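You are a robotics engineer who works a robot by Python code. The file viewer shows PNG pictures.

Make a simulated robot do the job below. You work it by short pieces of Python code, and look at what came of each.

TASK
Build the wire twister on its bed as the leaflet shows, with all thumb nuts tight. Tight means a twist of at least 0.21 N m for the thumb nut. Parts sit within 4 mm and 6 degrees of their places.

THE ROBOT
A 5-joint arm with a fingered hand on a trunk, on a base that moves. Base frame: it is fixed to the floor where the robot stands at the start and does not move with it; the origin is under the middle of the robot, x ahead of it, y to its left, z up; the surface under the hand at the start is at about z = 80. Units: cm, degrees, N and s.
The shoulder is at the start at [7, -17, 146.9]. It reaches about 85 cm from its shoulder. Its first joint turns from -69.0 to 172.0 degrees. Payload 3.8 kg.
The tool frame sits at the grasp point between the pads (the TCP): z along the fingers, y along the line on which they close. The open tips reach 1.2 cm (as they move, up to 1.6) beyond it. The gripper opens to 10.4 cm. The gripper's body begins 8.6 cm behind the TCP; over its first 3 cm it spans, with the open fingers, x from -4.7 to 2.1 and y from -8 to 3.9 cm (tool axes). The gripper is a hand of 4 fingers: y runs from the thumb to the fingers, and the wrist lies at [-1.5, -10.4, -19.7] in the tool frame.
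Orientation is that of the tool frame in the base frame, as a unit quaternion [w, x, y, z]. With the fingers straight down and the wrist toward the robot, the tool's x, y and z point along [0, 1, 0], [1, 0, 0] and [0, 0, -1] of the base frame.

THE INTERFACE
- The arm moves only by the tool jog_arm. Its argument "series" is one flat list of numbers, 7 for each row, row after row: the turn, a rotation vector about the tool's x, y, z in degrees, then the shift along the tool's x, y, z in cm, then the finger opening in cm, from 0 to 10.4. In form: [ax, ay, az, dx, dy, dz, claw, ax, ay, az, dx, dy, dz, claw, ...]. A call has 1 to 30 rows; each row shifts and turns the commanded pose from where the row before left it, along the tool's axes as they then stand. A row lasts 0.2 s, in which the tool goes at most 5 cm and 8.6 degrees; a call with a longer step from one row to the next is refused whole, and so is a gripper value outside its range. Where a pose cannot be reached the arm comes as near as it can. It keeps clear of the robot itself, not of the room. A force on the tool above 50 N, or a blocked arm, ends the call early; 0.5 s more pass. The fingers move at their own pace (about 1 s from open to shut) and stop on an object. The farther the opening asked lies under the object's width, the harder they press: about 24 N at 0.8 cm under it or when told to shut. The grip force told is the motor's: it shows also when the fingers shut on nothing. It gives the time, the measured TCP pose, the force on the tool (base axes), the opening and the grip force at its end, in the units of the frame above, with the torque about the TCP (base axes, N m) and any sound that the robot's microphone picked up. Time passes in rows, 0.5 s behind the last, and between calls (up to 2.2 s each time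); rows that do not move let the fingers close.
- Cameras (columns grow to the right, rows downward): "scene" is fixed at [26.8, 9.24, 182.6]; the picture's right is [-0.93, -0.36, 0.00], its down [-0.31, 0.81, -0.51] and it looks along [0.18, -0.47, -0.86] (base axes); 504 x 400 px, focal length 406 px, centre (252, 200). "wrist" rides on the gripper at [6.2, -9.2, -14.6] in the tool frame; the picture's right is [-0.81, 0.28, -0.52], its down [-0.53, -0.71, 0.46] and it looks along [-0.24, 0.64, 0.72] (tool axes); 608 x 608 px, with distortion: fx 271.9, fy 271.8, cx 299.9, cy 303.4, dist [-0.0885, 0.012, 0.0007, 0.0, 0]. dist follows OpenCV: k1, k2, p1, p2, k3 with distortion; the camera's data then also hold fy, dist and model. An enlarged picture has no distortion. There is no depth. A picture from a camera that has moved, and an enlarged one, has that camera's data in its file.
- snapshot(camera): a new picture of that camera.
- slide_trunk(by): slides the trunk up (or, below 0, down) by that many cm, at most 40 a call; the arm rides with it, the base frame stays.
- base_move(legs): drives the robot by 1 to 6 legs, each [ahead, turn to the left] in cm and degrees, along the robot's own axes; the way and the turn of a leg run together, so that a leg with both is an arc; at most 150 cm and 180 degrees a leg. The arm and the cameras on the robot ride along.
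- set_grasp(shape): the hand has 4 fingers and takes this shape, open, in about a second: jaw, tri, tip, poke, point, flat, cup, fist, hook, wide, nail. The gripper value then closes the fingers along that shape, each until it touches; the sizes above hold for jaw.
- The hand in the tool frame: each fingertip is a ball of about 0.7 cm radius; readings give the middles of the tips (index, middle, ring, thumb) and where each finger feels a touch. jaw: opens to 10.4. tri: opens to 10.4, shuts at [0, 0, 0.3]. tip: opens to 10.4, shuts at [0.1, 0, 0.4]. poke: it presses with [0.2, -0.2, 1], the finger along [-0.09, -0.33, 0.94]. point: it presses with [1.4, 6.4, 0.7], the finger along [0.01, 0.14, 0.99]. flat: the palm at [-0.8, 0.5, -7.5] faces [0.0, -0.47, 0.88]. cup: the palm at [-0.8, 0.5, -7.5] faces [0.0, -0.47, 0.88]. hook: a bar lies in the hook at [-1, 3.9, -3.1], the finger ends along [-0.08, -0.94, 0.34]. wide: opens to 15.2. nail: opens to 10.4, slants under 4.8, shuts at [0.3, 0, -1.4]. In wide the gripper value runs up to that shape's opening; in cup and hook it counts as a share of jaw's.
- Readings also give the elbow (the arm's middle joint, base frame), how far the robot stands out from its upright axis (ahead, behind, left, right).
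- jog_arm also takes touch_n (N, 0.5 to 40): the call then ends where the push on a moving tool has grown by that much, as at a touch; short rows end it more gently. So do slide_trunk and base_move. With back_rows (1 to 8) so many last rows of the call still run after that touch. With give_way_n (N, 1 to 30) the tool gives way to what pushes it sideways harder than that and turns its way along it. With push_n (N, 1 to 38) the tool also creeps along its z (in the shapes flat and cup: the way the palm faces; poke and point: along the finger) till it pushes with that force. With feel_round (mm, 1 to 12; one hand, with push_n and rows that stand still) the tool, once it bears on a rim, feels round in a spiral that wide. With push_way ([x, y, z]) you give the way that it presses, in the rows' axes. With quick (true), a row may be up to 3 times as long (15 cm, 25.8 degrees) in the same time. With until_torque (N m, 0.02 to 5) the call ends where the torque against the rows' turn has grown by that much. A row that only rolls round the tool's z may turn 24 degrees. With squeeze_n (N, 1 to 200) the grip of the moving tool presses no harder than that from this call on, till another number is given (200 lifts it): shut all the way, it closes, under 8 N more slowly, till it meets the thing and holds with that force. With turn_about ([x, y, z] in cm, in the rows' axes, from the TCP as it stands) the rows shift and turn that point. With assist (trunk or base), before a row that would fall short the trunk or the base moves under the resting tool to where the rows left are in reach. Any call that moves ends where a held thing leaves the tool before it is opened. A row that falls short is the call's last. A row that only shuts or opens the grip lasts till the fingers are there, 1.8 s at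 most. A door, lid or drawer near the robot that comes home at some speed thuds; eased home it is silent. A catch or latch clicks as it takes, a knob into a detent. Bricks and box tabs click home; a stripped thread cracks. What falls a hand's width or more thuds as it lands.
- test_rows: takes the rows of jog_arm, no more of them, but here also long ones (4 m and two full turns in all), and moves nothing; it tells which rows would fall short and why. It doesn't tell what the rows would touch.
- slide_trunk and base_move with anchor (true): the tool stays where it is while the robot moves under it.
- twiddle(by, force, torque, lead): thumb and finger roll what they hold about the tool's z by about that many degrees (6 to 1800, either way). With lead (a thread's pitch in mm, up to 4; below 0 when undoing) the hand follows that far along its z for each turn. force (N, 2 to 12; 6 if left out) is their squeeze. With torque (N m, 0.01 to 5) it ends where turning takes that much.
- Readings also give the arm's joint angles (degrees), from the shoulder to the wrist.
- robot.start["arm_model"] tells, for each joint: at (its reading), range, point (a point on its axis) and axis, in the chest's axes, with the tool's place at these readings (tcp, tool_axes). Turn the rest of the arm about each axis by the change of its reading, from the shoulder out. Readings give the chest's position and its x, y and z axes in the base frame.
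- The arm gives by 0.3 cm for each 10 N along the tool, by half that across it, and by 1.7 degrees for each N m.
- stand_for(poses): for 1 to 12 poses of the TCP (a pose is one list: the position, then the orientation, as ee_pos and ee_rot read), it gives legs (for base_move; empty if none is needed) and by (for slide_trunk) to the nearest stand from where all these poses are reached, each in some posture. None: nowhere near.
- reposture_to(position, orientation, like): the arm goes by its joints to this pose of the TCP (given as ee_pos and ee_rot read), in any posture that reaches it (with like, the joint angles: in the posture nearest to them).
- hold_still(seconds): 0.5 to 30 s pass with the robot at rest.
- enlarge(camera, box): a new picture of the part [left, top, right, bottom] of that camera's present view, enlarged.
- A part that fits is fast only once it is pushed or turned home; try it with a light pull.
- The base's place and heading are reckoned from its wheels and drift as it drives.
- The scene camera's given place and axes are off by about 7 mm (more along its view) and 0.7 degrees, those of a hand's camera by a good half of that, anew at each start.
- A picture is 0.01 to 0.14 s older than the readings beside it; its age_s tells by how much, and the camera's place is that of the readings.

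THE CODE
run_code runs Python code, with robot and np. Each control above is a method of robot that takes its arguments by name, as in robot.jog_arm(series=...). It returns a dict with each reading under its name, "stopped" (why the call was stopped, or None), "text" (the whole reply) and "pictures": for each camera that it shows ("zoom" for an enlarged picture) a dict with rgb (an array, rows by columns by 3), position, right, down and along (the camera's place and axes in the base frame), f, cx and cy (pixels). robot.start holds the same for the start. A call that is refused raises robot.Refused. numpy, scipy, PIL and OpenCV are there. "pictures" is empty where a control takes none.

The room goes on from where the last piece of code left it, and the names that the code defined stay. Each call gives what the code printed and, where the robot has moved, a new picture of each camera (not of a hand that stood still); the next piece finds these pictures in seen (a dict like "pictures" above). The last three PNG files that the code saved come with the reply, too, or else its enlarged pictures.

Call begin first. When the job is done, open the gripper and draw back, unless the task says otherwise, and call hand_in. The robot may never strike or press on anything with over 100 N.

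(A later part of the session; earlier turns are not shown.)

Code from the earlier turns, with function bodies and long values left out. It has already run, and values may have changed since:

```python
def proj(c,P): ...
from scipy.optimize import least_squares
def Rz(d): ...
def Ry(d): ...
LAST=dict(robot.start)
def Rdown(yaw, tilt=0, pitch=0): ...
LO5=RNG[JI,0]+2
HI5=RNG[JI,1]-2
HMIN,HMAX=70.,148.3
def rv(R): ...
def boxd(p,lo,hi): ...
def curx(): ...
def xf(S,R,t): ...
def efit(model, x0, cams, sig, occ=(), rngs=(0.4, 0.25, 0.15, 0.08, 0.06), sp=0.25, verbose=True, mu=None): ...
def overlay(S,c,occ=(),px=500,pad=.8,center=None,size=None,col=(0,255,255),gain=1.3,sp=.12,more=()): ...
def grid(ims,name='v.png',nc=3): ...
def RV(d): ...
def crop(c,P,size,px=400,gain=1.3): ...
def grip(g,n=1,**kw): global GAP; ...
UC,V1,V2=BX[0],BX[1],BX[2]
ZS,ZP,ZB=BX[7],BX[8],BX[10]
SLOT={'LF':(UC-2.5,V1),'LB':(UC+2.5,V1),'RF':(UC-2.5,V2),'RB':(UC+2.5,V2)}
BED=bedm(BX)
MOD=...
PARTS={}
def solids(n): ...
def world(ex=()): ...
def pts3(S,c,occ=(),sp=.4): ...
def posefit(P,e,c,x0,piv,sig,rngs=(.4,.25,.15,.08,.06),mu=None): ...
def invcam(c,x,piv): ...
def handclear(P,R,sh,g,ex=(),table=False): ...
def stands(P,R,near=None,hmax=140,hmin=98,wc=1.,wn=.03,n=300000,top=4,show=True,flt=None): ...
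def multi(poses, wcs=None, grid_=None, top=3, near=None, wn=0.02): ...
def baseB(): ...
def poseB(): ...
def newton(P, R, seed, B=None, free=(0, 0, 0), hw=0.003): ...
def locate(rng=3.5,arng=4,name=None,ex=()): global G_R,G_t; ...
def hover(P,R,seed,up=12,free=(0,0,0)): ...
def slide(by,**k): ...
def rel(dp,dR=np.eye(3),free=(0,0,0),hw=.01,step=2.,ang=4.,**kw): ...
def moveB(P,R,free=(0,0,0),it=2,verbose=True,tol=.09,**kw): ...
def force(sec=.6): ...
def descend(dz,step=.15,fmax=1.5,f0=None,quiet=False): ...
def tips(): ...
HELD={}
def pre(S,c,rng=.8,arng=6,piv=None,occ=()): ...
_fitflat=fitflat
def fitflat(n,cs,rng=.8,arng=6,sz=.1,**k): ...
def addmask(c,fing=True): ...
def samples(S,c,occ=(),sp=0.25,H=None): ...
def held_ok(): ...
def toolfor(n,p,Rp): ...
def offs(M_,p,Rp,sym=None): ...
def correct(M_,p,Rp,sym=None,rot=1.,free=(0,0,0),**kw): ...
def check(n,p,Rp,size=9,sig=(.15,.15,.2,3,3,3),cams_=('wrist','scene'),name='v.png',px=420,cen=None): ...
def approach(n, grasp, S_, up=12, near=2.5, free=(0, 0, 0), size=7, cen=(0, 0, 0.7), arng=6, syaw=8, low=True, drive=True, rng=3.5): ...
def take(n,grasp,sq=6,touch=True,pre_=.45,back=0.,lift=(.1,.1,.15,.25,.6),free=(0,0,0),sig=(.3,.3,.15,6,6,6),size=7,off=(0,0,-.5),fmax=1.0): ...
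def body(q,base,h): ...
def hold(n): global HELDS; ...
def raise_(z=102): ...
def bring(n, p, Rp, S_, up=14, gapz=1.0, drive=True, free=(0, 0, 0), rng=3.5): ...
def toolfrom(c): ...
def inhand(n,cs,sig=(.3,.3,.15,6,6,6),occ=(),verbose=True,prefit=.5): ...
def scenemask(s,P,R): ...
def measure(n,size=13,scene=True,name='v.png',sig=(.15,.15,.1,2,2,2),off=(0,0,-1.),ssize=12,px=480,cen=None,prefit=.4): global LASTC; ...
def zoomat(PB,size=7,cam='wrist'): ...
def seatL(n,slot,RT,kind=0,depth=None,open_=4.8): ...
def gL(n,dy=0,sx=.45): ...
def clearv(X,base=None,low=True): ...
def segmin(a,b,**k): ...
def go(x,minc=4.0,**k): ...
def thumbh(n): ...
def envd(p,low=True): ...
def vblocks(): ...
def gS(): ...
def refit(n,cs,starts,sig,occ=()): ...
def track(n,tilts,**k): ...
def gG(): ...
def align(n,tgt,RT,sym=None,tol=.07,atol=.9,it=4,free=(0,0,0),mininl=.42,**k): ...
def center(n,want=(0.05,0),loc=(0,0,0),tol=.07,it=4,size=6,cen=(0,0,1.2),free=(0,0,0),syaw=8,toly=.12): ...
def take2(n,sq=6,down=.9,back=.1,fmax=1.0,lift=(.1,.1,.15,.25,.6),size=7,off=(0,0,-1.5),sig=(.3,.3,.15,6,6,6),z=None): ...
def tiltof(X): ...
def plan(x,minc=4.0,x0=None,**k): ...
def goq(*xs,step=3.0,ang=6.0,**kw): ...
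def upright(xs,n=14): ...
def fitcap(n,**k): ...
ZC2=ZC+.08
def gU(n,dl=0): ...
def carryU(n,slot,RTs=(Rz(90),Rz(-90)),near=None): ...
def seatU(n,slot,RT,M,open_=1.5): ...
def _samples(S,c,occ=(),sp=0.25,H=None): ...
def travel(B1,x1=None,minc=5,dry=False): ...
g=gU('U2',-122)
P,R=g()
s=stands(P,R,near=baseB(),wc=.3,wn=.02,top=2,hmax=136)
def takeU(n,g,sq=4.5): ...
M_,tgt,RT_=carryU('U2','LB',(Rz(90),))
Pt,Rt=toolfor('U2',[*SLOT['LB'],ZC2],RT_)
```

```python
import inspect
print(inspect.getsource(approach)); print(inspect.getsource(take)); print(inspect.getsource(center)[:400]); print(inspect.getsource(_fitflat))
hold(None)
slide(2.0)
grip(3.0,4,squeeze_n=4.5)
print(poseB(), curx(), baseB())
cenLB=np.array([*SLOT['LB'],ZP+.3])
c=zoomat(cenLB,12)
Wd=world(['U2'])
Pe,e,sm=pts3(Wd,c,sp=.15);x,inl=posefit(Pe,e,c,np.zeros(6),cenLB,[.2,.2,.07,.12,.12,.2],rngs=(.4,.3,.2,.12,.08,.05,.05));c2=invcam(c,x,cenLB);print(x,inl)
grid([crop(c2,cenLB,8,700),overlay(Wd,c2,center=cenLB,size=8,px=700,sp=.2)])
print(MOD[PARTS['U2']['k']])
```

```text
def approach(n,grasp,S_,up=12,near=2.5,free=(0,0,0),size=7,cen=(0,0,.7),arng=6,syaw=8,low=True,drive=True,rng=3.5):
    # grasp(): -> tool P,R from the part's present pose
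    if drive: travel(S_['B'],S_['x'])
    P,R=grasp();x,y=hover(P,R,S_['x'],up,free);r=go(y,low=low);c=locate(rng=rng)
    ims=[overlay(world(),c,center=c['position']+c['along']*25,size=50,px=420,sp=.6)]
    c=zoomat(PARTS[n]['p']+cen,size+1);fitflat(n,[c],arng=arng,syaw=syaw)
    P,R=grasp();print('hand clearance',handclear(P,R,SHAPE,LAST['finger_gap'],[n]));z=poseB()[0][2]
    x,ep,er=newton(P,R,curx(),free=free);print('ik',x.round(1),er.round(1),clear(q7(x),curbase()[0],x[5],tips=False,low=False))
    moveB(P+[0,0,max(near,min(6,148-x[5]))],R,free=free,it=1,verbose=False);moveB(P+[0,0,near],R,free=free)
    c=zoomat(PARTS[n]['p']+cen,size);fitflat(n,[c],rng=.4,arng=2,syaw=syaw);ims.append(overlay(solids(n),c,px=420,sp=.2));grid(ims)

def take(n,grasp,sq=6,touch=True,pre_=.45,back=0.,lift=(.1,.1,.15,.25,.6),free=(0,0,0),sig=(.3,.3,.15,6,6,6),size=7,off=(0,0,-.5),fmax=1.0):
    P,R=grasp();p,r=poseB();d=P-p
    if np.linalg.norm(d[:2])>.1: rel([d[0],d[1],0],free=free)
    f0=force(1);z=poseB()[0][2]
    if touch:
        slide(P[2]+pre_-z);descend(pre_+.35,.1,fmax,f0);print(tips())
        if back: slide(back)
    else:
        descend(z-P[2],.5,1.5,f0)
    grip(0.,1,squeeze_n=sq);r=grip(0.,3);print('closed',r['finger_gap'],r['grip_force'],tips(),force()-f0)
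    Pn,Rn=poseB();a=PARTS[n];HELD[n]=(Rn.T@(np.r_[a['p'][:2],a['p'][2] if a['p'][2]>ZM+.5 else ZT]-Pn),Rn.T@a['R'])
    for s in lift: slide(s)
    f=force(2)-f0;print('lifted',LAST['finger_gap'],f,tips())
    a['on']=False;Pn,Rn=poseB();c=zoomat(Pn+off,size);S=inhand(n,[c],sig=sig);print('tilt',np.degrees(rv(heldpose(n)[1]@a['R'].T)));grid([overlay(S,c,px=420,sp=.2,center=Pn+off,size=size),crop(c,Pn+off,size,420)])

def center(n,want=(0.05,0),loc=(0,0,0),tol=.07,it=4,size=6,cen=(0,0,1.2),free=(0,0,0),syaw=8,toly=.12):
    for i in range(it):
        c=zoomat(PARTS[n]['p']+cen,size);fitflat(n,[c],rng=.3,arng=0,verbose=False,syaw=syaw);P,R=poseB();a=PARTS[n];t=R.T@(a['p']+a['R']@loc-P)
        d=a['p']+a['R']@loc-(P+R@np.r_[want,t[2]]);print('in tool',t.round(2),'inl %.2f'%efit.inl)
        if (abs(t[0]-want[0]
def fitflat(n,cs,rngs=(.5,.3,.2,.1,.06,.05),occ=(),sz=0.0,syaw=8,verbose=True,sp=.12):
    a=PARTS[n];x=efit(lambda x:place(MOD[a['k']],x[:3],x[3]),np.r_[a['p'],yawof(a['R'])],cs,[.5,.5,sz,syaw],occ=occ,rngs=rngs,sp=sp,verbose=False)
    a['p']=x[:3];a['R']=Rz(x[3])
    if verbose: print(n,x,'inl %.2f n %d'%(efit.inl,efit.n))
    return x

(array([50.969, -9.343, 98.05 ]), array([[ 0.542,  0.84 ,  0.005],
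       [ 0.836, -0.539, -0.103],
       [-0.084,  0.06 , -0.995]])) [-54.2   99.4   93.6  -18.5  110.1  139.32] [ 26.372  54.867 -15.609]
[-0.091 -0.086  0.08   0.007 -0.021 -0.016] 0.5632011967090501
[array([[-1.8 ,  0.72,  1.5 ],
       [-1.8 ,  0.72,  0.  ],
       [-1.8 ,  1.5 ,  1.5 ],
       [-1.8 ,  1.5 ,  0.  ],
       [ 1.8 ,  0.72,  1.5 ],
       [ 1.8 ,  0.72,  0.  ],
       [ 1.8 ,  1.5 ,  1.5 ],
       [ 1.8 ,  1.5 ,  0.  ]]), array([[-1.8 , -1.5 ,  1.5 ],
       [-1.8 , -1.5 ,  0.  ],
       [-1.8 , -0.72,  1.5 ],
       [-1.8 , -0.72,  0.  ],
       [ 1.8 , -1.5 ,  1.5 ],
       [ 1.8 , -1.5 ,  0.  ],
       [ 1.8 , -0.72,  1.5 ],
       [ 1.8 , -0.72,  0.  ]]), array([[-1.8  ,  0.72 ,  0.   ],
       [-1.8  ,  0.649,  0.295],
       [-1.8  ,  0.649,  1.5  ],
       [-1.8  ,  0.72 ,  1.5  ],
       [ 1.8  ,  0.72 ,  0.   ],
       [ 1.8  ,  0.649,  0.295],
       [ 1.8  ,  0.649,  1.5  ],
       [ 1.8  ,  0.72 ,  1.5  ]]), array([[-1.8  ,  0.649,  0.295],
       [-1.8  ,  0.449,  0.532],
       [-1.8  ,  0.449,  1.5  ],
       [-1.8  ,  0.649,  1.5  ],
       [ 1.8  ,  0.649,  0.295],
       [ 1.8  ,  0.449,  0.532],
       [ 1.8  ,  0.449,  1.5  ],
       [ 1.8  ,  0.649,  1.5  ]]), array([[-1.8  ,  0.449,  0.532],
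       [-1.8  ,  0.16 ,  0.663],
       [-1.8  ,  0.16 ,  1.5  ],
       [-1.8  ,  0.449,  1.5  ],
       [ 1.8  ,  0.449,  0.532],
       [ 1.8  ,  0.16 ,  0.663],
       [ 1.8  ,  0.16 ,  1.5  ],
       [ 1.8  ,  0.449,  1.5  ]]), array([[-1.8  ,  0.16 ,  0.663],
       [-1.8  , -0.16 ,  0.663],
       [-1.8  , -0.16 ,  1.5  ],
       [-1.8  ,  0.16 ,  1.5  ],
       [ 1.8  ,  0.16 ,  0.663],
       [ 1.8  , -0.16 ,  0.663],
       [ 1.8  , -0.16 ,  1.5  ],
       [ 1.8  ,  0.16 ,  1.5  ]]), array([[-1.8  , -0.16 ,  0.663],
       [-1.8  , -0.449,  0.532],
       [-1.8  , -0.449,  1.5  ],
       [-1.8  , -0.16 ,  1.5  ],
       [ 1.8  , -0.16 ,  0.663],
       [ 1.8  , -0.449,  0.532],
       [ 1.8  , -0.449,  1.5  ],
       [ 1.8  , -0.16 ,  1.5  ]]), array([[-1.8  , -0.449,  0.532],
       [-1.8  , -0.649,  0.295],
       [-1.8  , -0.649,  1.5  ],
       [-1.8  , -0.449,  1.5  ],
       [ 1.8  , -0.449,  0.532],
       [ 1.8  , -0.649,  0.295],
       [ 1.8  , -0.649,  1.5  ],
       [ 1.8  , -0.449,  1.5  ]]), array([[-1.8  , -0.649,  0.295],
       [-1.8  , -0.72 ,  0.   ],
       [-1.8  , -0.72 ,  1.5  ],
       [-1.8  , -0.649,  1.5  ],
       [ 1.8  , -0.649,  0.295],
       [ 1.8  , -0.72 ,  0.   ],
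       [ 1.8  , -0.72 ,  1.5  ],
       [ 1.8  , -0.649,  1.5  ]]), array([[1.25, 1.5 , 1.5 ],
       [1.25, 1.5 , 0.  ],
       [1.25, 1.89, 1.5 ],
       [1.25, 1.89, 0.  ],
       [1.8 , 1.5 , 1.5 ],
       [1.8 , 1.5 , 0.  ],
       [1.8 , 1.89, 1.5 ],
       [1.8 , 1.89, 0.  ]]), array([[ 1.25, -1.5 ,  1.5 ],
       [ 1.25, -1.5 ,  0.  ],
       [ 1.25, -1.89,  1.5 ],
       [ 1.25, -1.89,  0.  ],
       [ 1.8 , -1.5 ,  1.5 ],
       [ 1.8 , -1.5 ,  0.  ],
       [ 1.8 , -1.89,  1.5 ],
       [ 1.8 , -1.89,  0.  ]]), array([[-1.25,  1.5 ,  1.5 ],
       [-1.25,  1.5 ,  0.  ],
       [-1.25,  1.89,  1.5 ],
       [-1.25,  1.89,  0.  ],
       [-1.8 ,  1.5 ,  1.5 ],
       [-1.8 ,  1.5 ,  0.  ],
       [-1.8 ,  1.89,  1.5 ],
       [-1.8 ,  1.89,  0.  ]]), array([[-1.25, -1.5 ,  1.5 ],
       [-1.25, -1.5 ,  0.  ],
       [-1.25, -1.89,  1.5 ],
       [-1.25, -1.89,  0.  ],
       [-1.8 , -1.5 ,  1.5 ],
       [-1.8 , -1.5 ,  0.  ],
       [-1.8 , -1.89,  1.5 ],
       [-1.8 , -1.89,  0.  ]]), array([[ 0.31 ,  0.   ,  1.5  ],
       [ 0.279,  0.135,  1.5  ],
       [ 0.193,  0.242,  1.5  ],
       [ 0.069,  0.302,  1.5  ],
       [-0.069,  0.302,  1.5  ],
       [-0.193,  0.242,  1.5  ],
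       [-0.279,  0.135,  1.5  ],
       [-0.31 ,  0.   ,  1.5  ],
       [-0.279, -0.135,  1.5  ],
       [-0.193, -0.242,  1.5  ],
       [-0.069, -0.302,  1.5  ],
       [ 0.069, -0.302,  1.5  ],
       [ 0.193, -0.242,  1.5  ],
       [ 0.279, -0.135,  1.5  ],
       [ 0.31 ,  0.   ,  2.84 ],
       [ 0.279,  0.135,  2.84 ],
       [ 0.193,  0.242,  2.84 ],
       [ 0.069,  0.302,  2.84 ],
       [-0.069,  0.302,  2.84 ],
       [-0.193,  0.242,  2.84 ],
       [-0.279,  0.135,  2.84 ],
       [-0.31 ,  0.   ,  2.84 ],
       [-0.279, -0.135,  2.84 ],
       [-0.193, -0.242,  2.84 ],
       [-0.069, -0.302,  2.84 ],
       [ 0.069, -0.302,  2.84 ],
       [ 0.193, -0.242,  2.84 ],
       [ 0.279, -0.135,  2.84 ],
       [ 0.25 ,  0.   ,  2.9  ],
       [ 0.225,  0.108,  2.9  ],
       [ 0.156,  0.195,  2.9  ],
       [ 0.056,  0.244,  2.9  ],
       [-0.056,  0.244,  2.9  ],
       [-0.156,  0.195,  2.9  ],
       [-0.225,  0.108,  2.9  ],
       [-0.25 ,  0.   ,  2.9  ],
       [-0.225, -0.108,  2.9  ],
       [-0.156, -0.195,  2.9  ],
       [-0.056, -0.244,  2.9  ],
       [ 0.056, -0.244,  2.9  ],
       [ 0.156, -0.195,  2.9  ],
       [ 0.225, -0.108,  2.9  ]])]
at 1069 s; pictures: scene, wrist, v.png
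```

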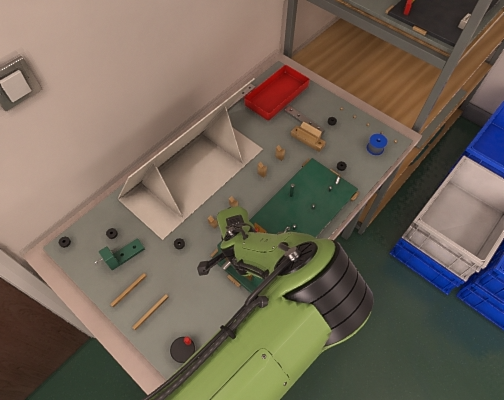

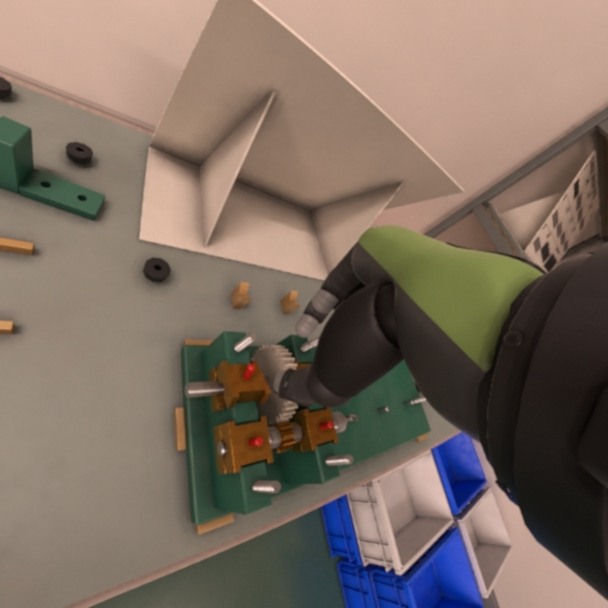

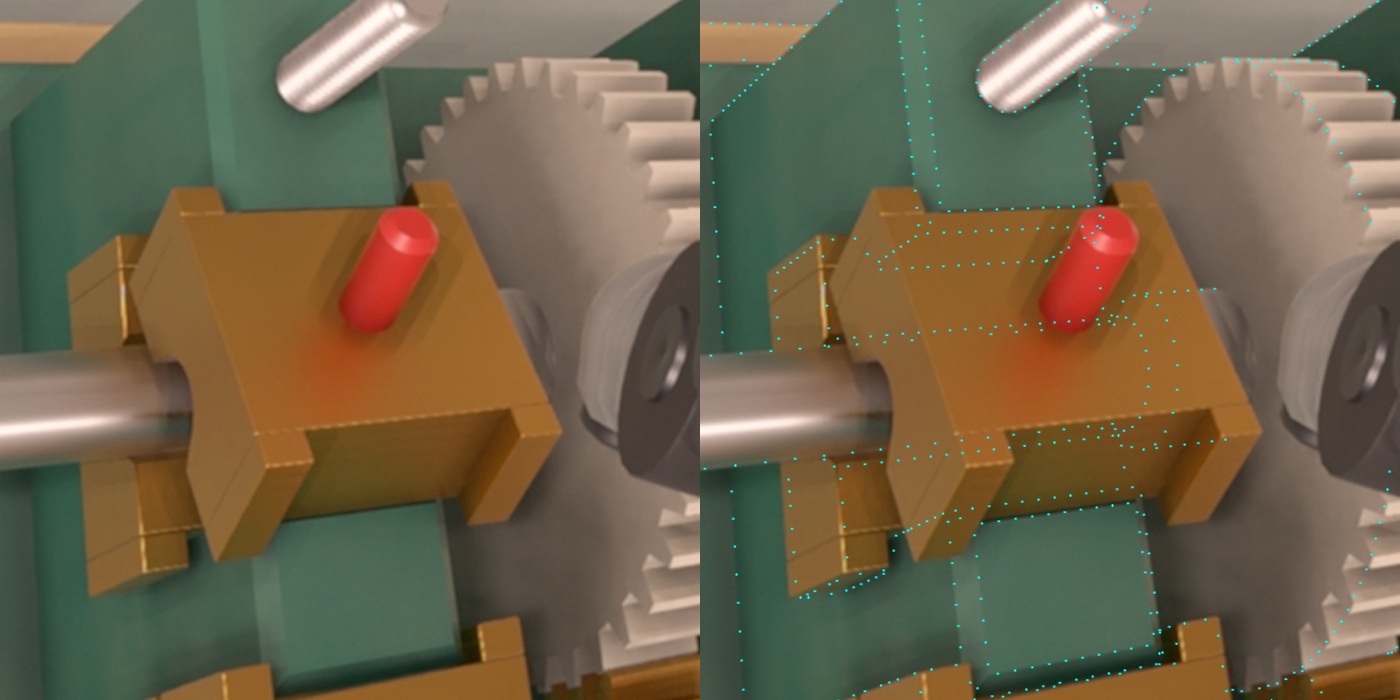

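```python
Mo=MOD[PARTS['U2']['k']]
near=[s_ for s_ in Wd if not isinstance(s_,tuple) and boxd(cenLB,s_.min(0),s_.max(0))<8]
# hand-picked corners from the 700px crop
def uncrop(c,cen,size,px,q):
    cc=proj(c,cen)[0];half=size/2*c['f']/((np.array(cen)-c['position'])@c['along']);s=px/(2*half)
    return (np.array(q,float)-px/2+.5)/s+cc
img=uncrop(c2,cenLB,8,700,[(175,189),(218,187),(448,181),(412,183),(560,432),(521,436),(268,463),(312,461),(214,560),(260,556),(509,521),(469,524),(408,230)])
# local: Rz(90): local x -> +v (left), local y -> -u (front)
obj=np.array([(1.8,-1.89,1.5),(1.25,-1.89,1.5),(-1.8,-1.89,1.5),(-1.25,-1.89,1.5),(-1.8,1.89,1.5),(-1.25,1.89,1.5),(1.8,1.89,1.5),(1.25,1.89,1.5),(1.8,1.89,0),(1.25,1.89,0),(-1.8,1.89,0),(-1.25,1.89,0),(0,0,2.9)])
p0=np.array([*SLOT['LB'],ZP])
f=lambda y:(proj(c2,obj@(RV(y[3:])@Rz(90)).T+p0+y[:3])-img).ravel()
s=least_squares(f,np.zeros(6));print(s.x.round(2),np.abs(s.fun).max())
m=lambda y:xf(Mo,RV(y[3:])@Rz(90),p0+y[:3])
y=efit(m,s.x,[c2],[.3,.3,.3,5,5,5],occ=[],rngs=(.1,.06,.05),sp=.1)
grid([overlay(m(y),c2,center=cenLB,size=8,px=700,sp=.12,col=(255,0,255))])
pU=p0+y[:3];RU=RV(y[3:])@Rz(90)
print((obj@RU.T+pU).round(2))
print('bottom corners',(np.array([(sx*1.8,sy*1.89,0) for sx in (1,-1) for sy in (1,-1)])@RU.T+pU).round(2))
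for b in BED[:30]:
    if not isinstance(b,tuple): print(b.min(0).round(2),b.max(0).round(2))
```

```text
[-0.35  0.02 -0.53 -0.11 25.76 -0.54] 2.562582540301918
fit n=366 inl=0.77 x [-0.356  0.09  -0.43   0.362 25.638 -0.16 ] sd [0.022 0.046 0.077 0.499 0.455 0.326]
[[ 53.09  -7.6   89.28]
 [ 53.09  -8.15  89.28]
 [ 53.07 -11.2   89.26]
 [ 53.08 -10.65  89.27]
 [ 49.67 -11.19  90.9 ]
 [ 49.67 -10.64  90.9 ]
 [ 49.68  -7.59  90.92]
 [ 49.68  -8.14  90.91]
 [ 49.03  -7.58  89.57]
 [ 49.03  -8.13  89.56]
 [ 49.02 -11.18  89.55]
 [ 49.02 -10.63  89.55]
 [ 51.98  -9.4   91.35]]
bottom corners [[ 49.03  -7.58  89.57]
 [ 52.44  -7.59  87.93]
 [ 49.02 -11.18  89.55]
 [ 52.42 -11.19  87.91]]
[ 40.1  -50.45  81.15] [57.08 -6.47 82.67]
[ 41.09 -10.68  82.67] [56.08 -8.27 86.06]
[ 41.09 -10.68  86.06] [44.54 -8.27 89.17]
[ 47.62 -10.68  86.06] [49.55 -8.27 89.17]
[ 52.63 -10.68  86.06] [56.08 -8.27 89.17]
[42.4  -9.85 89.17] [43.17 -9.1  92.18]
[54.   -9.85 89.17] [54.77 -9.1  92.18]
[ 41.09 -18.7   82.67] [ 56.08 -16.29  86.06]
[ 41.09 -18.7   86.06] [ 44.54 -16.29  89.17]
[ 47.62 -18.7   86.06] [ 49.55 -16.29  89.17]
[ 52.63 -18.7   86.06] [ 56.08 -16.29  89.17]
[ 42.4  -17.87  89.17] [ 43.17 -17.12  92.18]
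[ 54.   -17.87  89.17] [ 54.77 -17.12  92.18]
[ 45.68 -28.12  82.67] [ 46.48 -27.34  84.47]
[ 45.68 -36.74  82.67] [ 46.48 -35.96  84.48]
[ 45.68 -44.75  82.67] [ 46.48 -43.97  84.5 ]
[ 45.68 -48.49  82.67] [ 46.48 -47.71  85.78]
[ 53.01 -35.96  82.67] [ 53.81 -35.18  88.19]
at 1069 s; pictures: v.png
```

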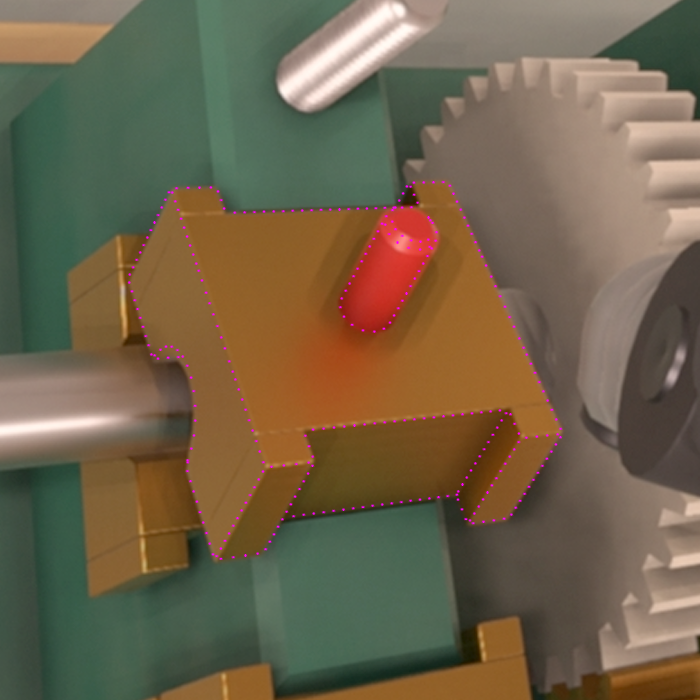

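```python
PARTS['U2'].update(p=pU,R=RU,on=True)
pg=pU+RU@[0,0,2.82]
for yaw in (-120,-90,-60,-45,-33,0,33,45,60,90,120):
    out=[]
    for t in (25,15,5):
        R=Ry(t)@Rdown(yaw);P=pg-R@[.1,-.08,0]
        R2=Ry(t-25.6)@Rdown(yaw);P2=np.array([*SLOT['LB'],ZC2+2.82])
        out.append((t,handclear(P,R,'tip',1.6,['U2'])[0],handclear(P2,R2,'tip',1.4,['U2'])[0]))
    print(yaw,out)
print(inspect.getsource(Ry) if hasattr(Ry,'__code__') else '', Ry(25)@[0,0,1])
```

```text
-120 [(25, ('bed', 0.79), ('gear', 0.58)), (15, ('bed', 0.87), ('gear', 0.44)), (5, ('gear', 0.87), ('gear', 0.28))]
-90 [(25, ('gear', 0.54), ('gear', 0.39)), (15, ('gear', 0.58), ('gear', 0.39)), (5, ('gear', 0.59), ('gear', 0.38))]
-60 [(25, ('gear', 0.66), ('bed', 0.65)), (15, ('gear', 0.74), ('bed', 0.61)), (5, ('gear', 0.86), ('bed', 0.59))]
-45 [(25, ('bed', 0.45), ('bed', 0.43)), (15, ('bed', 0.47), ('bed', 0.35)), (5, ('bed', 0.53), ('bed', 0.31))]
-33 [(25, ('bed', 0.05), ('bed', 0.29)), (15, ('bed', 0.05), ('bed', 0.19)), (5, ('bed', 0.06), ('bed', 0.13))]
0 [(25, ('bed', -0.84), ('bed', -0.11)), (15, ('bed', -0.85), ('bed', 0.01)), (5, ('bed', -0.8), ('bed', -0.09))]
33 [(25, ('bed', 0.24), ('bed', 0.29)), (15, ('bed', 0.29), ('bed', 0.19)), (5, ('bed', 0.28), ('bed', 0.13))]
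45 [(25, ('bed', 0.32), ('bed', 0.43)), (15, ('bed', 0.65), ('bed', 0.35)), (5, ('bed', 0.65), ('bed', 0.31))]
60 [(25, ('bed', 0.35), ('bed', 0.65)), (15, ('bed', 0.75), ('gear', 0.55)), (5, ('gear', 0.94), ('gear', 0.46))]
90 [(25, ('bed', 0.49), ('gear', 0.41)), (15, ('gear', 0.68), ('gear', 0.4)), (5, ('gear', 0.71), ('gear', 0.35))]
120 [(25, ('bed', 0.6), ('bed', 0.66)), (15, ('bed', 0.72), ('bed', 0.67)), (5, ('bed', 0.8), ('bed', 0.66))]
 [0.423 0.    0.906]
at 1069 s; pictures: none, as the robot has not moved
```

```python
P2=np.array([*SLOT['LB'],ZC2+2.82+1.2])
for yaw in (-55,-65,-75,-90):
    for t in (25,18,10):
        xs=[];seed=curx()
        for f_ in (0,.5,1):
            R=Ry(t-25.6*f_)@Rdown(yaw);P=pg*(1-f_)+P2*f_
            x,ep,er=newton(P,R,seed);seed=x;xs.append((x.round(0).tolist(),round(ep+np.linalg.norm(er),1)))
        print(yaw,t,xs)
print(LO5,HI5,HMIN,HMAX)
```

```text
-55 25 [([-64.0, 91.0, 102.0, -41.0, 114.0, 139.0], np.float64(30.9)), ([-64.0, 100.0, 96.0, -30.0, 128.0, 137.0], np.float64(17.3)), ([-64.0, 107.0, 94.0, -26.0, 141.0, 135.0], np.float64(3.4))]
-55 18 [([-64.0, 97.0, 99.0, -34.0, 122.0, 138.0], np.float64(23.8)), ([-64.0, 104.0, 95.0, -27.0, 136.0, 136.0], np.float64(9.9)), ([-57.0, 101.0, 95.0, -26.0, 136.0, 133.0], np.float64(0.0))]
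-55 10 [([-64.0, 102.0, 96.0, -29.0, 131.0, 136.0], np.float64(15.3)), ([-64.0, 109.0, 94.0, -26.0, 143.0, 134.0], np.float64(1.3)), ([-44.0, 84.0, 95.0, -24.0, 119.0, 133.0], np.float64(0.0))]
-65 25 [([-64.0, 87.0, 107.0, -51.0, 117.0, 139.0], np.float64(34.1)), ([-64.0, 96.0, 100.0, -40.0, 132.0, 138.0], np.float64(22.0)), ([-64.0, 103.0, 97.0, -33.0, 145.0, 136.0], np.float64(8.9))]
-65 18 [([-64.0, 92.0, 103.0, -44.0, 125.0, 138.0], np.float64(27.9)), ([-64.0, 100.0, 98.0, -35.0, 139.0, 136.0], np.float64(15.1)), ([-64.0, 107.0, 96.0, -32.0, 152.0, 134.0], np.float64(1.9))]
-65 10 [([-64.0, 97.0, 100.0, -38.0, 134.0, 137.0], np.float64(20.2)), ([-64.0, 105.0, 96.0, -33.0, 148.0, 135.0], np.float64(7.0)), ([-52.0, 94.0, 98.0, -32.0, 140.0, 132.0], np.float64(0.0))]
-75 25 [([13.0, 39.0, 76.0, -88.0, 42.0, 137.0], np.float64(0.0)), ([9.0, 35.0, 61.0, -60.0, 53.0, 148.0], np.float64(0.7)), ([-0.0, 36.0, 67.0, -49.0, 66.0, 148.0], np.float64(4.8))]
-75 18 [([-64.0, 88.0, 107.0, -54.0, 128.0, 138.0], np.float64(31.9)), ([-64.0, 95.0, 102.0, -43.0, 143.0, 137.0], np.float64(20.4)), ([-64.0, 102.0, 98.0, -37.0, 156.0, 135.0], np.float64(7.9))]
-75 10 [([-64.0, 93.0, 103.0, -46.0, 138.0, 137.0], np.float64(25.1)), ([-64.0, 100.0, 99.0, -39.0, 152.0, 136.0], np.float64(12.9)), ([-64.0, 107.0, 98.0, -37.0, 165.0, 134.0], np.float64(0.2))]
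-90 25 [([19.0, 46.0, 90.0, -113.0, 48.0, 123.0], np.float64(1.3)), ([8.0, 39.0, 76.0, -82.0, 65.0, 140.0], np.float64(0.0)), ([3.0, 36.0, 66.0, -59.0, 76.0, 148.0], np.float64(1.0))]
-90 18 [([13.0, 42.0, 83.0, -97.0, 58.0, 133.0], np.float64(0.0)), ([6.0, 37.0, 69.0, -68.0, 71.0, 146.0], np.float64(0.0)), ([-0.0, 36.0, 68.0, -52.0, 82.0, 148.0], np.float64(2.7))]
-90 10 [([8.0, 38.0, 74.0, -79.0, 67.0, 141.0], np.float64(0.0)), ([3.0, 36.0, 66.0, -57.0, 77.0, 148.0], np.float64(1.2)), ([-6.0, 38.0, 70.0, -44.0, 91.0, 148.0], np.float64(3.4))]
[ -64.  -21.    4. -113. -170.] [168. 145. 142. 113. 170.] 70.0 148.3
at 1069 s; pictures: none, as the robot has not moved
```

```python
for yaw in (-70,-100,60,90,115):
    for t in (22,12):
        print('== yaw',yaw,'t',t)
        multi([[(pg,Ry(t)@Rdown(yaw))],[(P2,Ry(t-25.6)@Rdown(yaw))]],wcs=[.6,1],top=1,near=baseB())
```

```text
== yaw -70 t 22
B [ 60.   55.5 -60. ] tot 14.7
      [ 13.  23.  84. -70.   3. 140.   0.] 7.8
      [-55. 128. 103. -17. 138. 126.   0.] 5.8
== yaw -70 t 12
B [ 5.  33.   7.5] tot 12.0
      [  6.  35.  87. -94.  69. 140.   0.] 5.7
      [-14.  44. 104. -76.  99. 138.   0.] 5.5
== yaw -100 t 22
B [37.5 78.   0. ] tot 19.4
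      [ 54.  81.  26. -79.  24. 105.   0.] 9.0
      [ 86.  85.  29. -83.  16.  98.   0.] 9.8
== yaw -100 t 12
B [42.5 78.   7.5] tot 19.7
      [ 69.  97.  20. -77.  13.  98.   0.] 8.4
      [ 99. 101.  25. -77.   9. 101.   0.] 10.6
== yaw 60 t 22
B [-2.5 -4.5 30. ] tot 8.7
      [-49. 129.  99.  27. 116. 121.   0.] 3.6
      [-46. 117. 120. -12.  92. 125.   0.] 3.4
== yaw 60 t 12
B [ 5.  15.5  7.5] tot 7.6
      [-49. 129. 103.  28.  92. 122.   0.] 3.6
      [-44. 106. 118.   1.  61. 126.   0.] 2.9
== yaw 90 t 22
B [  2.5 -24.5  52.5] tot 8.5
      [-44. 118. 104.  29. 104. 121.   0.] 2.5
      [-47. 117. 122. -11.  85. 126.   0.] 3.8
== yaw 90 t 12
B [ -2.5 -19.5  45. ] tot 8.1
      [-42. 125. 101.  30.  98. 118.   0.] 2.8
      [-44. 120. 121. -11.  77. 123.   0.] 3.2
== yaw 115 t 22
B [  7.5 -34.5  67.5] tot 11.4
      [-44. 110. 101.  38.  88. 122.   0.] 4.6
      [-51. 115. 117.  -1.  75. 128.   0.] 4.4
== yaw 115 t 12
B [  5.  -24.5  52.5] tot 9.1
      [-44. 121. 107.  33.  80. 120.   0.] 2.7
      [-49. 123. 125.  -8.  65. 126.   0.] 4.3
at 1069 s; pictures: none, as the robot has not moved
```

```python
YW,TL=62,18
o=multi([[(pg,Ry(TL)@Rdown(YW))],[(P2,Ry(TL-25.6)@Rdown(YW))]],wcs=[.8,1],top=2,near=baseB(),wn=.01)
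S_=dict(B=o[0]['B'],x=o[0]['xs'][0])
raise_(105)
travel(S_['B'],S_['x'])
R=Ry(TL)@Rdown(YW);x,y=hover(pg,R,S_['x'],up=10);go(y);c=locate(name='v.png')
```

```text
B [ -5.  -12.   37.5] tot 8.2
      [-47. 128. 100.  22. 118. 121.   0.] 4.0
      [-44. 119. 121. -18.  96. 123.   0.] 3.2
B [ 0.   3.  22.5] tot 8.5
      [-50. 128. 101.  26. 104. 123.   0.] 4.5
      [-46. 111. 120.  -8.  77. 126.   0.] 3.3
raised to [ 51.   -9.2 104.9]
legs [[0.0, 22.0], [-26.0, 0.0], [0.0, 79.0], [-64.0, 0.0], [0.0, -48.0]] carry 1 clear 5.6 gap 3.6
base [ -6.  -12.8  37.2] 
ik [-45.3 130.8  98.2  24.6 120.9 118.4] err 0.0 [ 0. -0.  0.]
locate d [-1.661 -1.22  -0.017 -0.067  0.05  -0.743] score 0.69/0.39 inl 0.38 n 1277 base [ -4.311 -12.141  37.941]
at 1091 s; pictures: scene, wrist, v.png
```

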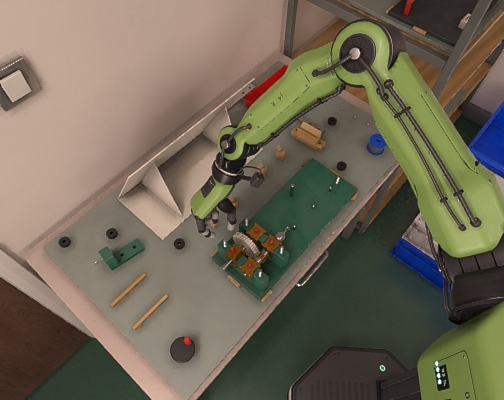

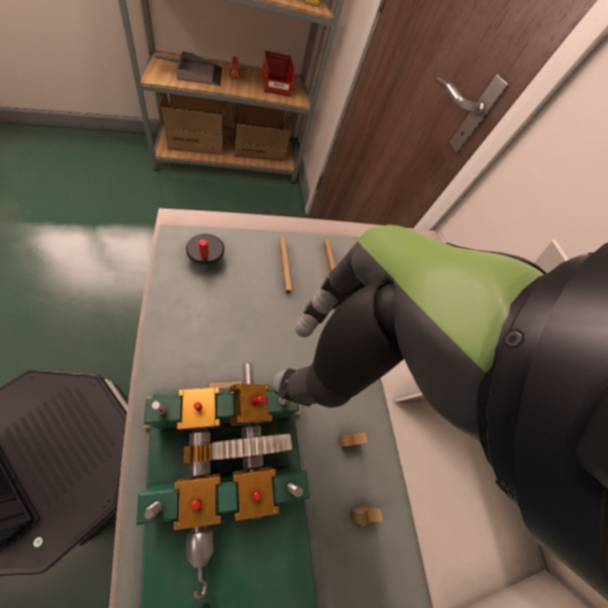

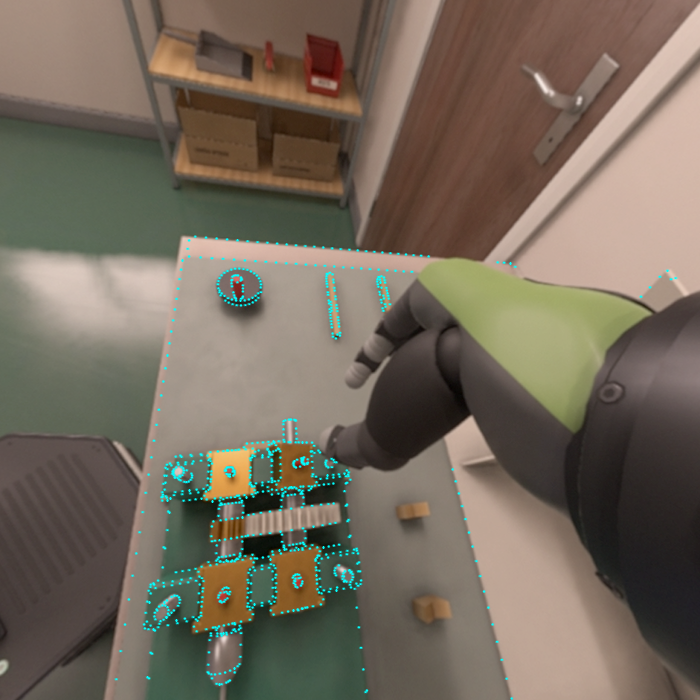

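```python
def seepart(n,cen,size=11,sig=(.2,.2,.2,3,3,3),scene=True,px=520,name='v.png',ssize=12,rngs=(.25,.15,.1,.06,.05),update=True):
    # camera refined on the fixed world, then the loose part fitted; returns the vision-based tool pose
    global LASTC
    cen=np.array(cen,float);a=PARTS[n];Wd=world([n]);c=zoomat(cen,size);Pe,e,sm=pts3(Wd,c,occ=solids(n),sp=.15)
    x,inl=posefit(Pe,e,c,np.zeros(6),cen,[.2,.2,.07,.12,.12,.2],rngs=(.4,.3,.2,.12,.08,.05,.05));c2=invcam(c,x,cen);P,R=toolfrom(c2);cs=[c2]
    if scene:
        s=scenemask(zoomat(cen,ssize,'scene'),P,R);Pe,e,sm=pts3(Wd,s,occ=solids(n),sp=.2);xs_,_=posefit(Pe,e,s,np.zeros(6),cen,[.04,.04,.04,.01,.01,.02],rngs=(.15,.1,.08));cs.append(invcam(s,xs_,cen))
    near=[s_ for s_ in Wd if not isinstance(s_,tuple) and boxd(cen,s_.min(0),s_.max(0))<9]
    m=lambda y:xf(MOD[a['k']],RV(y[3:])@a['R'],a['p']+y[:3]);y=efit(m,np.zeros(6),cs,sig,occ=near,rngs=rngs,sp=.1,verbose=False);S=m(y)
    print('cam',x.round(2),'inl %.2f | part moved'%inl,y.round(2),'inl %.2f n %d'%(efit.inl,efit.n))
    if update: a['p'],a['R']=a['p']+y[:3],RV(y[3:])@a['R']
    if name: grid([overlay(S,cc,occ=near,center=cen,size=min(size,ssize)*.8,px=px,col=(255,0,255),sp=.2,more=[(Wd,S,(0,255,255))]) for cc in cs],name)
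    LASTC=cs;return P,R
R=Ry(TL)@Rdown(YW)
moveB(pg+[0,0,6],R,it=1);slide(-3.3)
Pv,Rv=seepart('U2',cenLB)
a=PARTS['U2'];pg=a['p']+a['R']@[0,0,2.82];print(a['p'],np.degrees(rv(a['R']@Rz(-90))),pg,'in tool',Rv.T@(pg-Pv))
```

```text
moveB x [-47.8 127.2 101.6  19.1 117.2 127.5] err [ 0.182 -0.045  0.18 ] [-0.214  0.38  -0.197] F [0.0, -0.6, 0.2]
cam [ 0.12  0.08  0.09 -0.   -0.   -0.08] inl 0.66 | part moved [ 0.04 -0.08 -0.13 -0.53 -0.55  0.12] inl 0.70 n 629
[50.764 -9.464 88.611] [-0.182 25.083 -0.155] [51.96  -9.457 91.165] in tool [-0.931  0.201  2.571]
at 1094 s; pictures: scene, wrist, v.png
```

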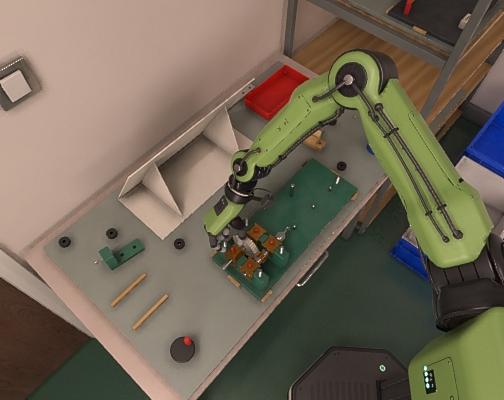

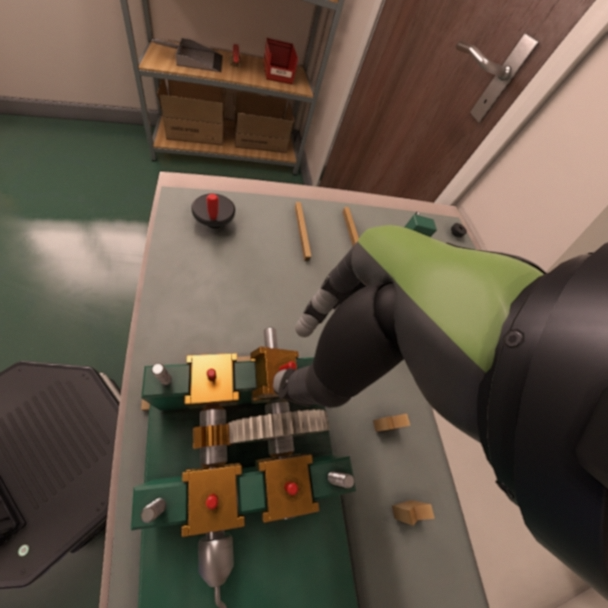

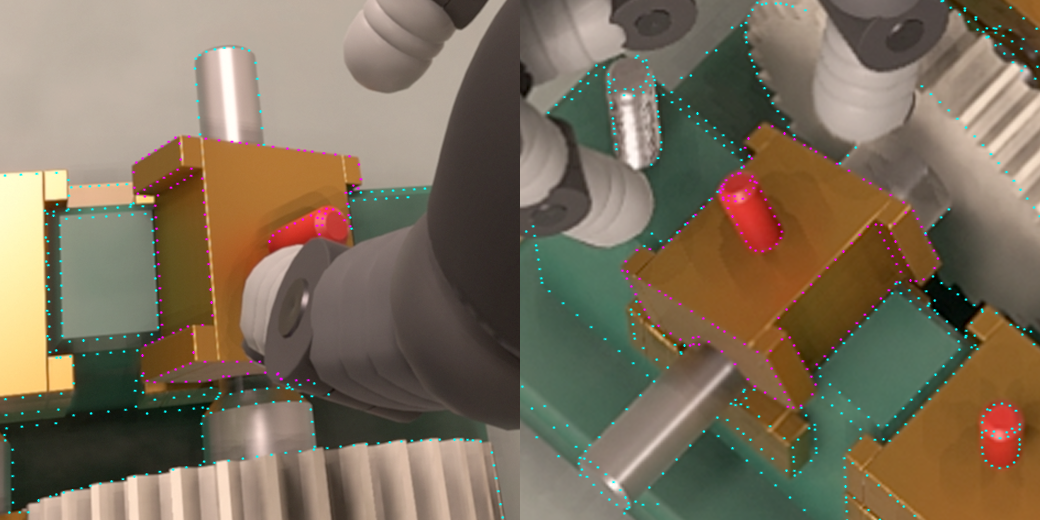

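```python
def gpt(): a=PARTS['U2'];return a['p']+a['R']@[0,0,2.45]
WANT=np.array([.09,-.08,.4])
grip(1.6,3)
d=gpt()-(Pv+Rv@WANT);print(d);rel([d[0],d[1],0]);slide(d[2]+.6)
for i in range(4):
    Pv,Rv=seepart('U2',cenLB,sig=(.03,.03,.03,.5,.5,.5),scene=(i>0))
    d=gpt()-(Pv+Rv@WANT);print('need',d.round(2),'tool',(Rv.T@(d*[1,1,0])).round(2),tips())
    e=Rv.T@(d*[1,1,0])
    if abs(e[0])<.05 and abs(e[1])<.12: break
    rel([d[0],d[1],0])
```

```text
[ 0.168 -0.217 -2.719]
cam [ 0.02  0.1   0.1   0.03  0.02 -0.15] inl 0.65 | part moved [ 0.01 -0.02 -0.   -0.06  0.09 -0.05] inl 0.70 n 270
need [ 0.06  0.11 -0.57] tool [-0.    0.12 -0.02] ['fingertips: [[0.14, 1.5, 0.46], [-0.89, -0.39, -4.71], [-2.46, -0.65, -5.5], [0.0, -1.55, 0.38]]']
cam [-0.03 -0.08  0.1   0.04  0.02 -0.13] inl 0.77 | part moved [-0.    0.   -0.02 -0.07 -0.13  0.16] inl 0.67 n 598
need [-0.1  -0.02 -0.57] tool [ 0.08 -0.06  0.03] ['fingertips: [[0.14, 1.5, 0.46], [-0.89, -0.39, -4.71], [-2.46, -0.65, -5.5], [0.0, -1.55, 0.38]]']
cam [ 0.06  0.07  0.07 -0.    0.02 -0.05] inl 0.79 | part moved [ 0.   -0.   -0.01 -0.11 -0.05  0.04] inl 0.67 n 590
need [ 0.01 -0.   -0.51] tool [-0.01  0.   -0.  ] ['fingertips: [[0.14, 1.5, 0.46], [-0.89, -0.39, -4.71], [-2.46, -0.65, -5.5], [0.0, -1.55, 0.38]]']
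at 1100 s; pictures: scene, wrist, v.png
```

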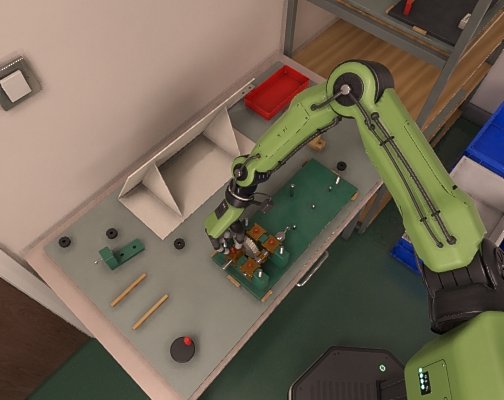

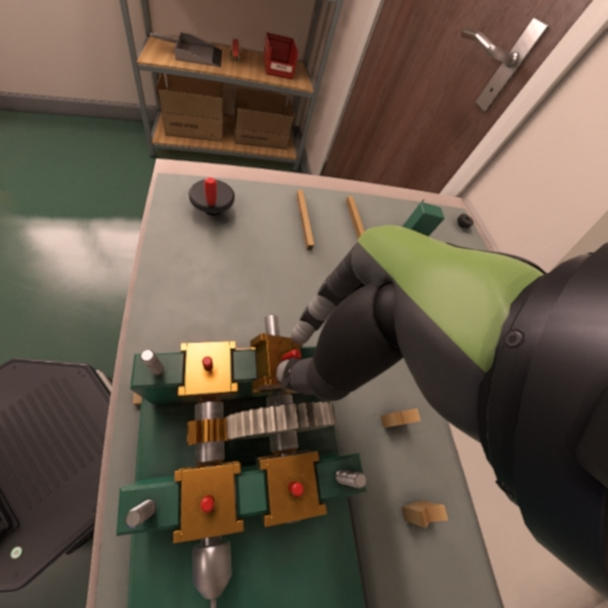

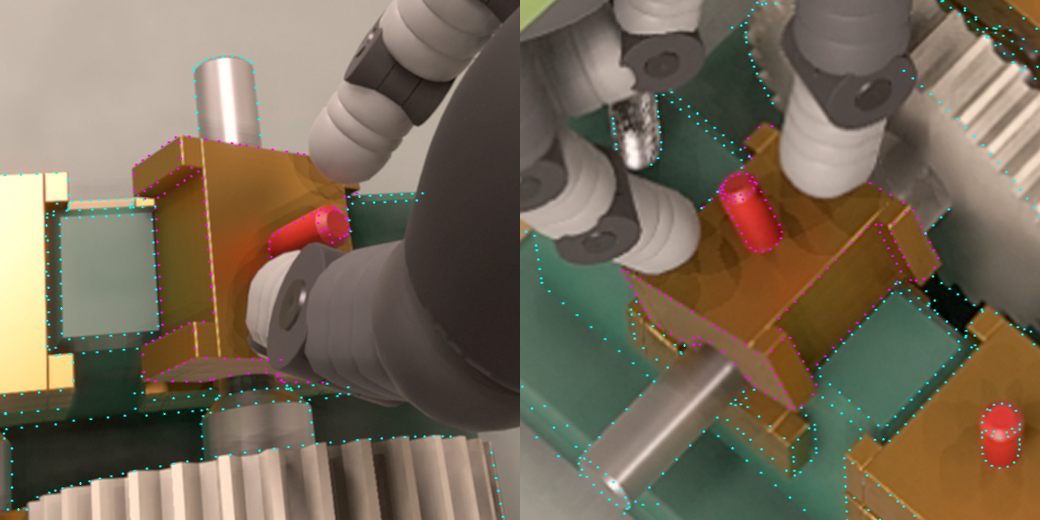

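```python
f0=force(1);descend(.5,.1,.9,f0);print(tips())
Pv,Rv=seepart('U2',cenLB,sig=(.03,.03,.03,.5,.5,.5),scene=False,name=None)
d=gpt()-(Pv+Rv@WANT);print('need',d.round(2),'tool',(Rv.T@d).round(2))
a=PARTS['U2'];HELD['U2']=(Rv.T@(a['p']-Pv),Rv.T@a['R']);print(HELD['U2'][0])
way=[(25,50.74,88.85),(17,50.92,89.05),(9,51.05,89.2),(0,51.084,89.35)]
x=curx();Pk,Rk=poseB();seed=x
for th,u0,z0 in way:
    Pt,Rt=toolfor('U2',[u0,V1,z0],Ry(th)@Rz(90));seed,ep,er=newton(Pt,Rt,seed);print(th,Pt.round(2),seed.round(1),round(ep,2))
print(curx())
```

```text
91.64:(0.1 0.3 -0.1) 91.56:(0.3 -0.3 0.0) 91.50:(0.1 0.2 0.0) 91.47:(-0.2 0.2 0.0) 91.37:(0.5 0.3 1.1)
['fingertips: [[0.14, 1.5, 0.46], [-0.89, -0.39, -4.71], [-2.46, -0.65, -5.5], [0.0, -1.55, 0.38]]', 'touch: [-, -, -, [0.34, -1.89, 1.23]]']
cam [-0.06  0.13  0.11  0.02  0.01 -0.1 ] inl 0.66 | part moved [-0.    0.    0.01 -0.07 -0.03 -0.05] inl 0.70 n 265
need [-0.02  0.04 -0.11] tool [0.01 0.04 0.11]
[ 0.367 -0.204  2.94 ]
25 [52.03 -9.49 91.52] [-47.6 126.5 100.9  20.  116.5 121.8] 0.0
17 [51.83 -9.49 91.88] [-47.5 124.1 107.2   7.1 110.1 123.8] 0.0
9 [51.55 -9.49 92.13] [-46.5 121.2 113.7  -5.2 103.3 124.6] 0.0
0 [51.12 -9.49 92.32] [-44.2 116.8 121.1 -18.4  94.7 124.3] 0.0
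[-47.9  127.2  101.    19.6  117.   121.76]
at 1106 s; pictures: scene, wrist, 1540_zoom.png
```

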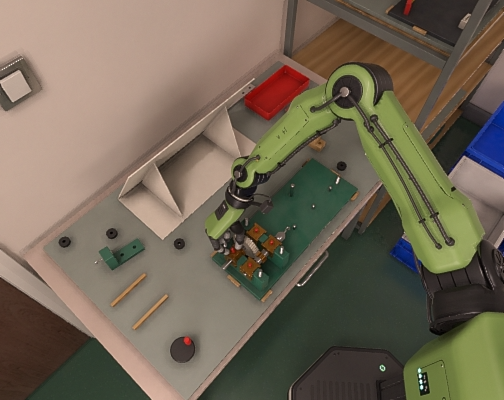

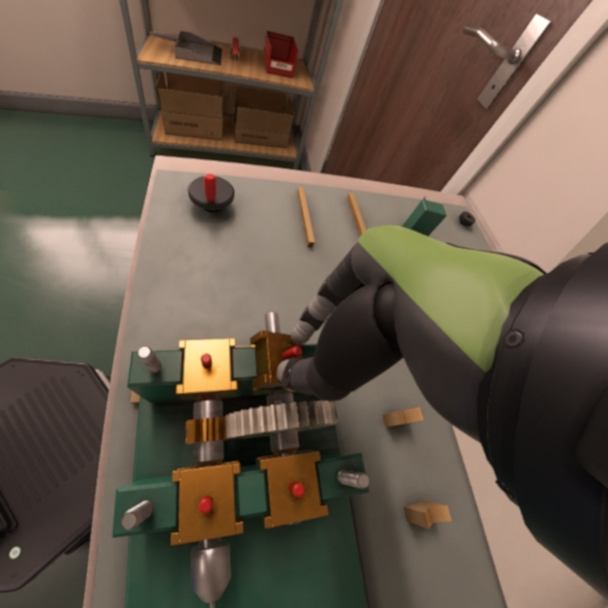

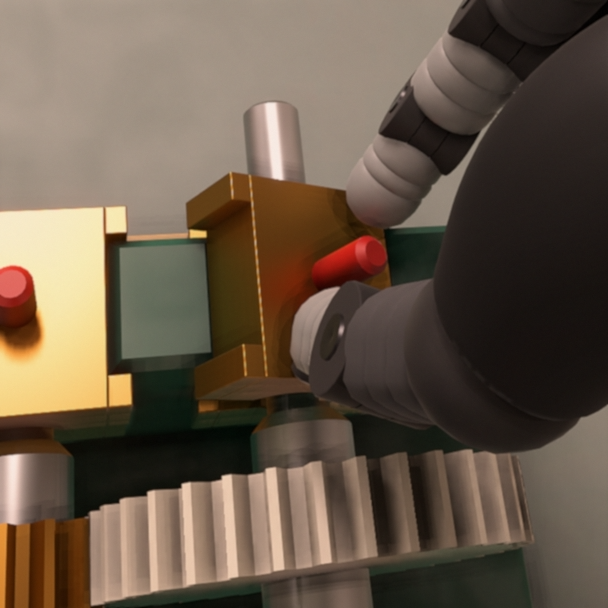

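```python
slide(.04)
grip(0.,1,squeeze_n=4.5);r=grip(0.,2);print('closed',r['finger_gap'],r['grip_force'],tips())
a=PARTS['U2'];a['on']=False
Pprev,Rprev=Pv+[0,0,.04],Rv
way=[(25,50.74,88.8),(21,50.84,88.95),(16,50.95,89.07),(9,51.05,89.2),(0,51.084,89.3)]
ok=True
for th,u0,z0 in way:
    Pt,Rt=toolfor('U2',[u0,V1,z0],Ry(th)@Rz(90))
    if th==25: slide(Pt[2]-Pprev[2]);Pprev=Pprev+[0,0,Pt[2]-Pprev[2]]
    else: rel(Pt-Pprev,Rt@Rprev.T);Pprev,Rprev=Pt,Rt
    print(th,LAST['finger_gap'],LAST['wrist_force'],tips()[1:])
    if LAST['finger_gap']<.2: ok=False;break
M=measure('U2',off=(0,0,.5),sig=(.3,.3,.3,8,8,6),prefit=.4);offs(M,[*SLOT['LB'],ZC2],Rz(90))
```

```text
closed 0.21 4.1 ['fingertips: [[0.19, 0.83, 0.46], [-0.91, -0.31, -5.39], [-2.49, -0.57, -6.24], [0.07, -0.89, 0.31]]', 'touch: [[0.16, 0.24, 0.4], -, -, [0.21, -0.69, 0.54]]']
25 0.21 [0.4, 0.2, -1.7] ['touch: [[0.09, 0.3, 0.39], -, -, [0.08, -0.42, 0.42]]']
21 0.32 [-0.5, -0.2, -1.7] ['touch: [[0.08, 0.38, 0.43], -, -, [0.17, -0.32, 0.35]]']
16 0.26 [-0.5, 0.4, -1.9] ['touch: [[0.06, 0.33, 0.39], -, -, [0.15, -0.34, 0.29]]']
9 0.26 [0.6, 0.6, -0.7] ['touch: [[0.14, 0.22, 0.46], -, -, [0.04, -0.23, 0.29]]']
0 0.32 [-0.8, -0.3, -2.0] ['touch: [[0.09, 0.3, 0.4], -, -, [-0.08, -0.3, 0.24]]']
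cam [ 0.05  0.01  0.07  0.03  0.05 -0.  ] inl 0.70 | inhand [ 0.33 -0.09  2.94] d [-0.04  0.12  0.   -0.36 -1.87  6.14] inl 0.79 n 491
   part at [51.104 -9.374 89.311] need dp [-0.02  -0.099 -1.593] drot [-0.145  1.233  6.091]
at 1117 s; pictures: scene, wrist, v.png
```

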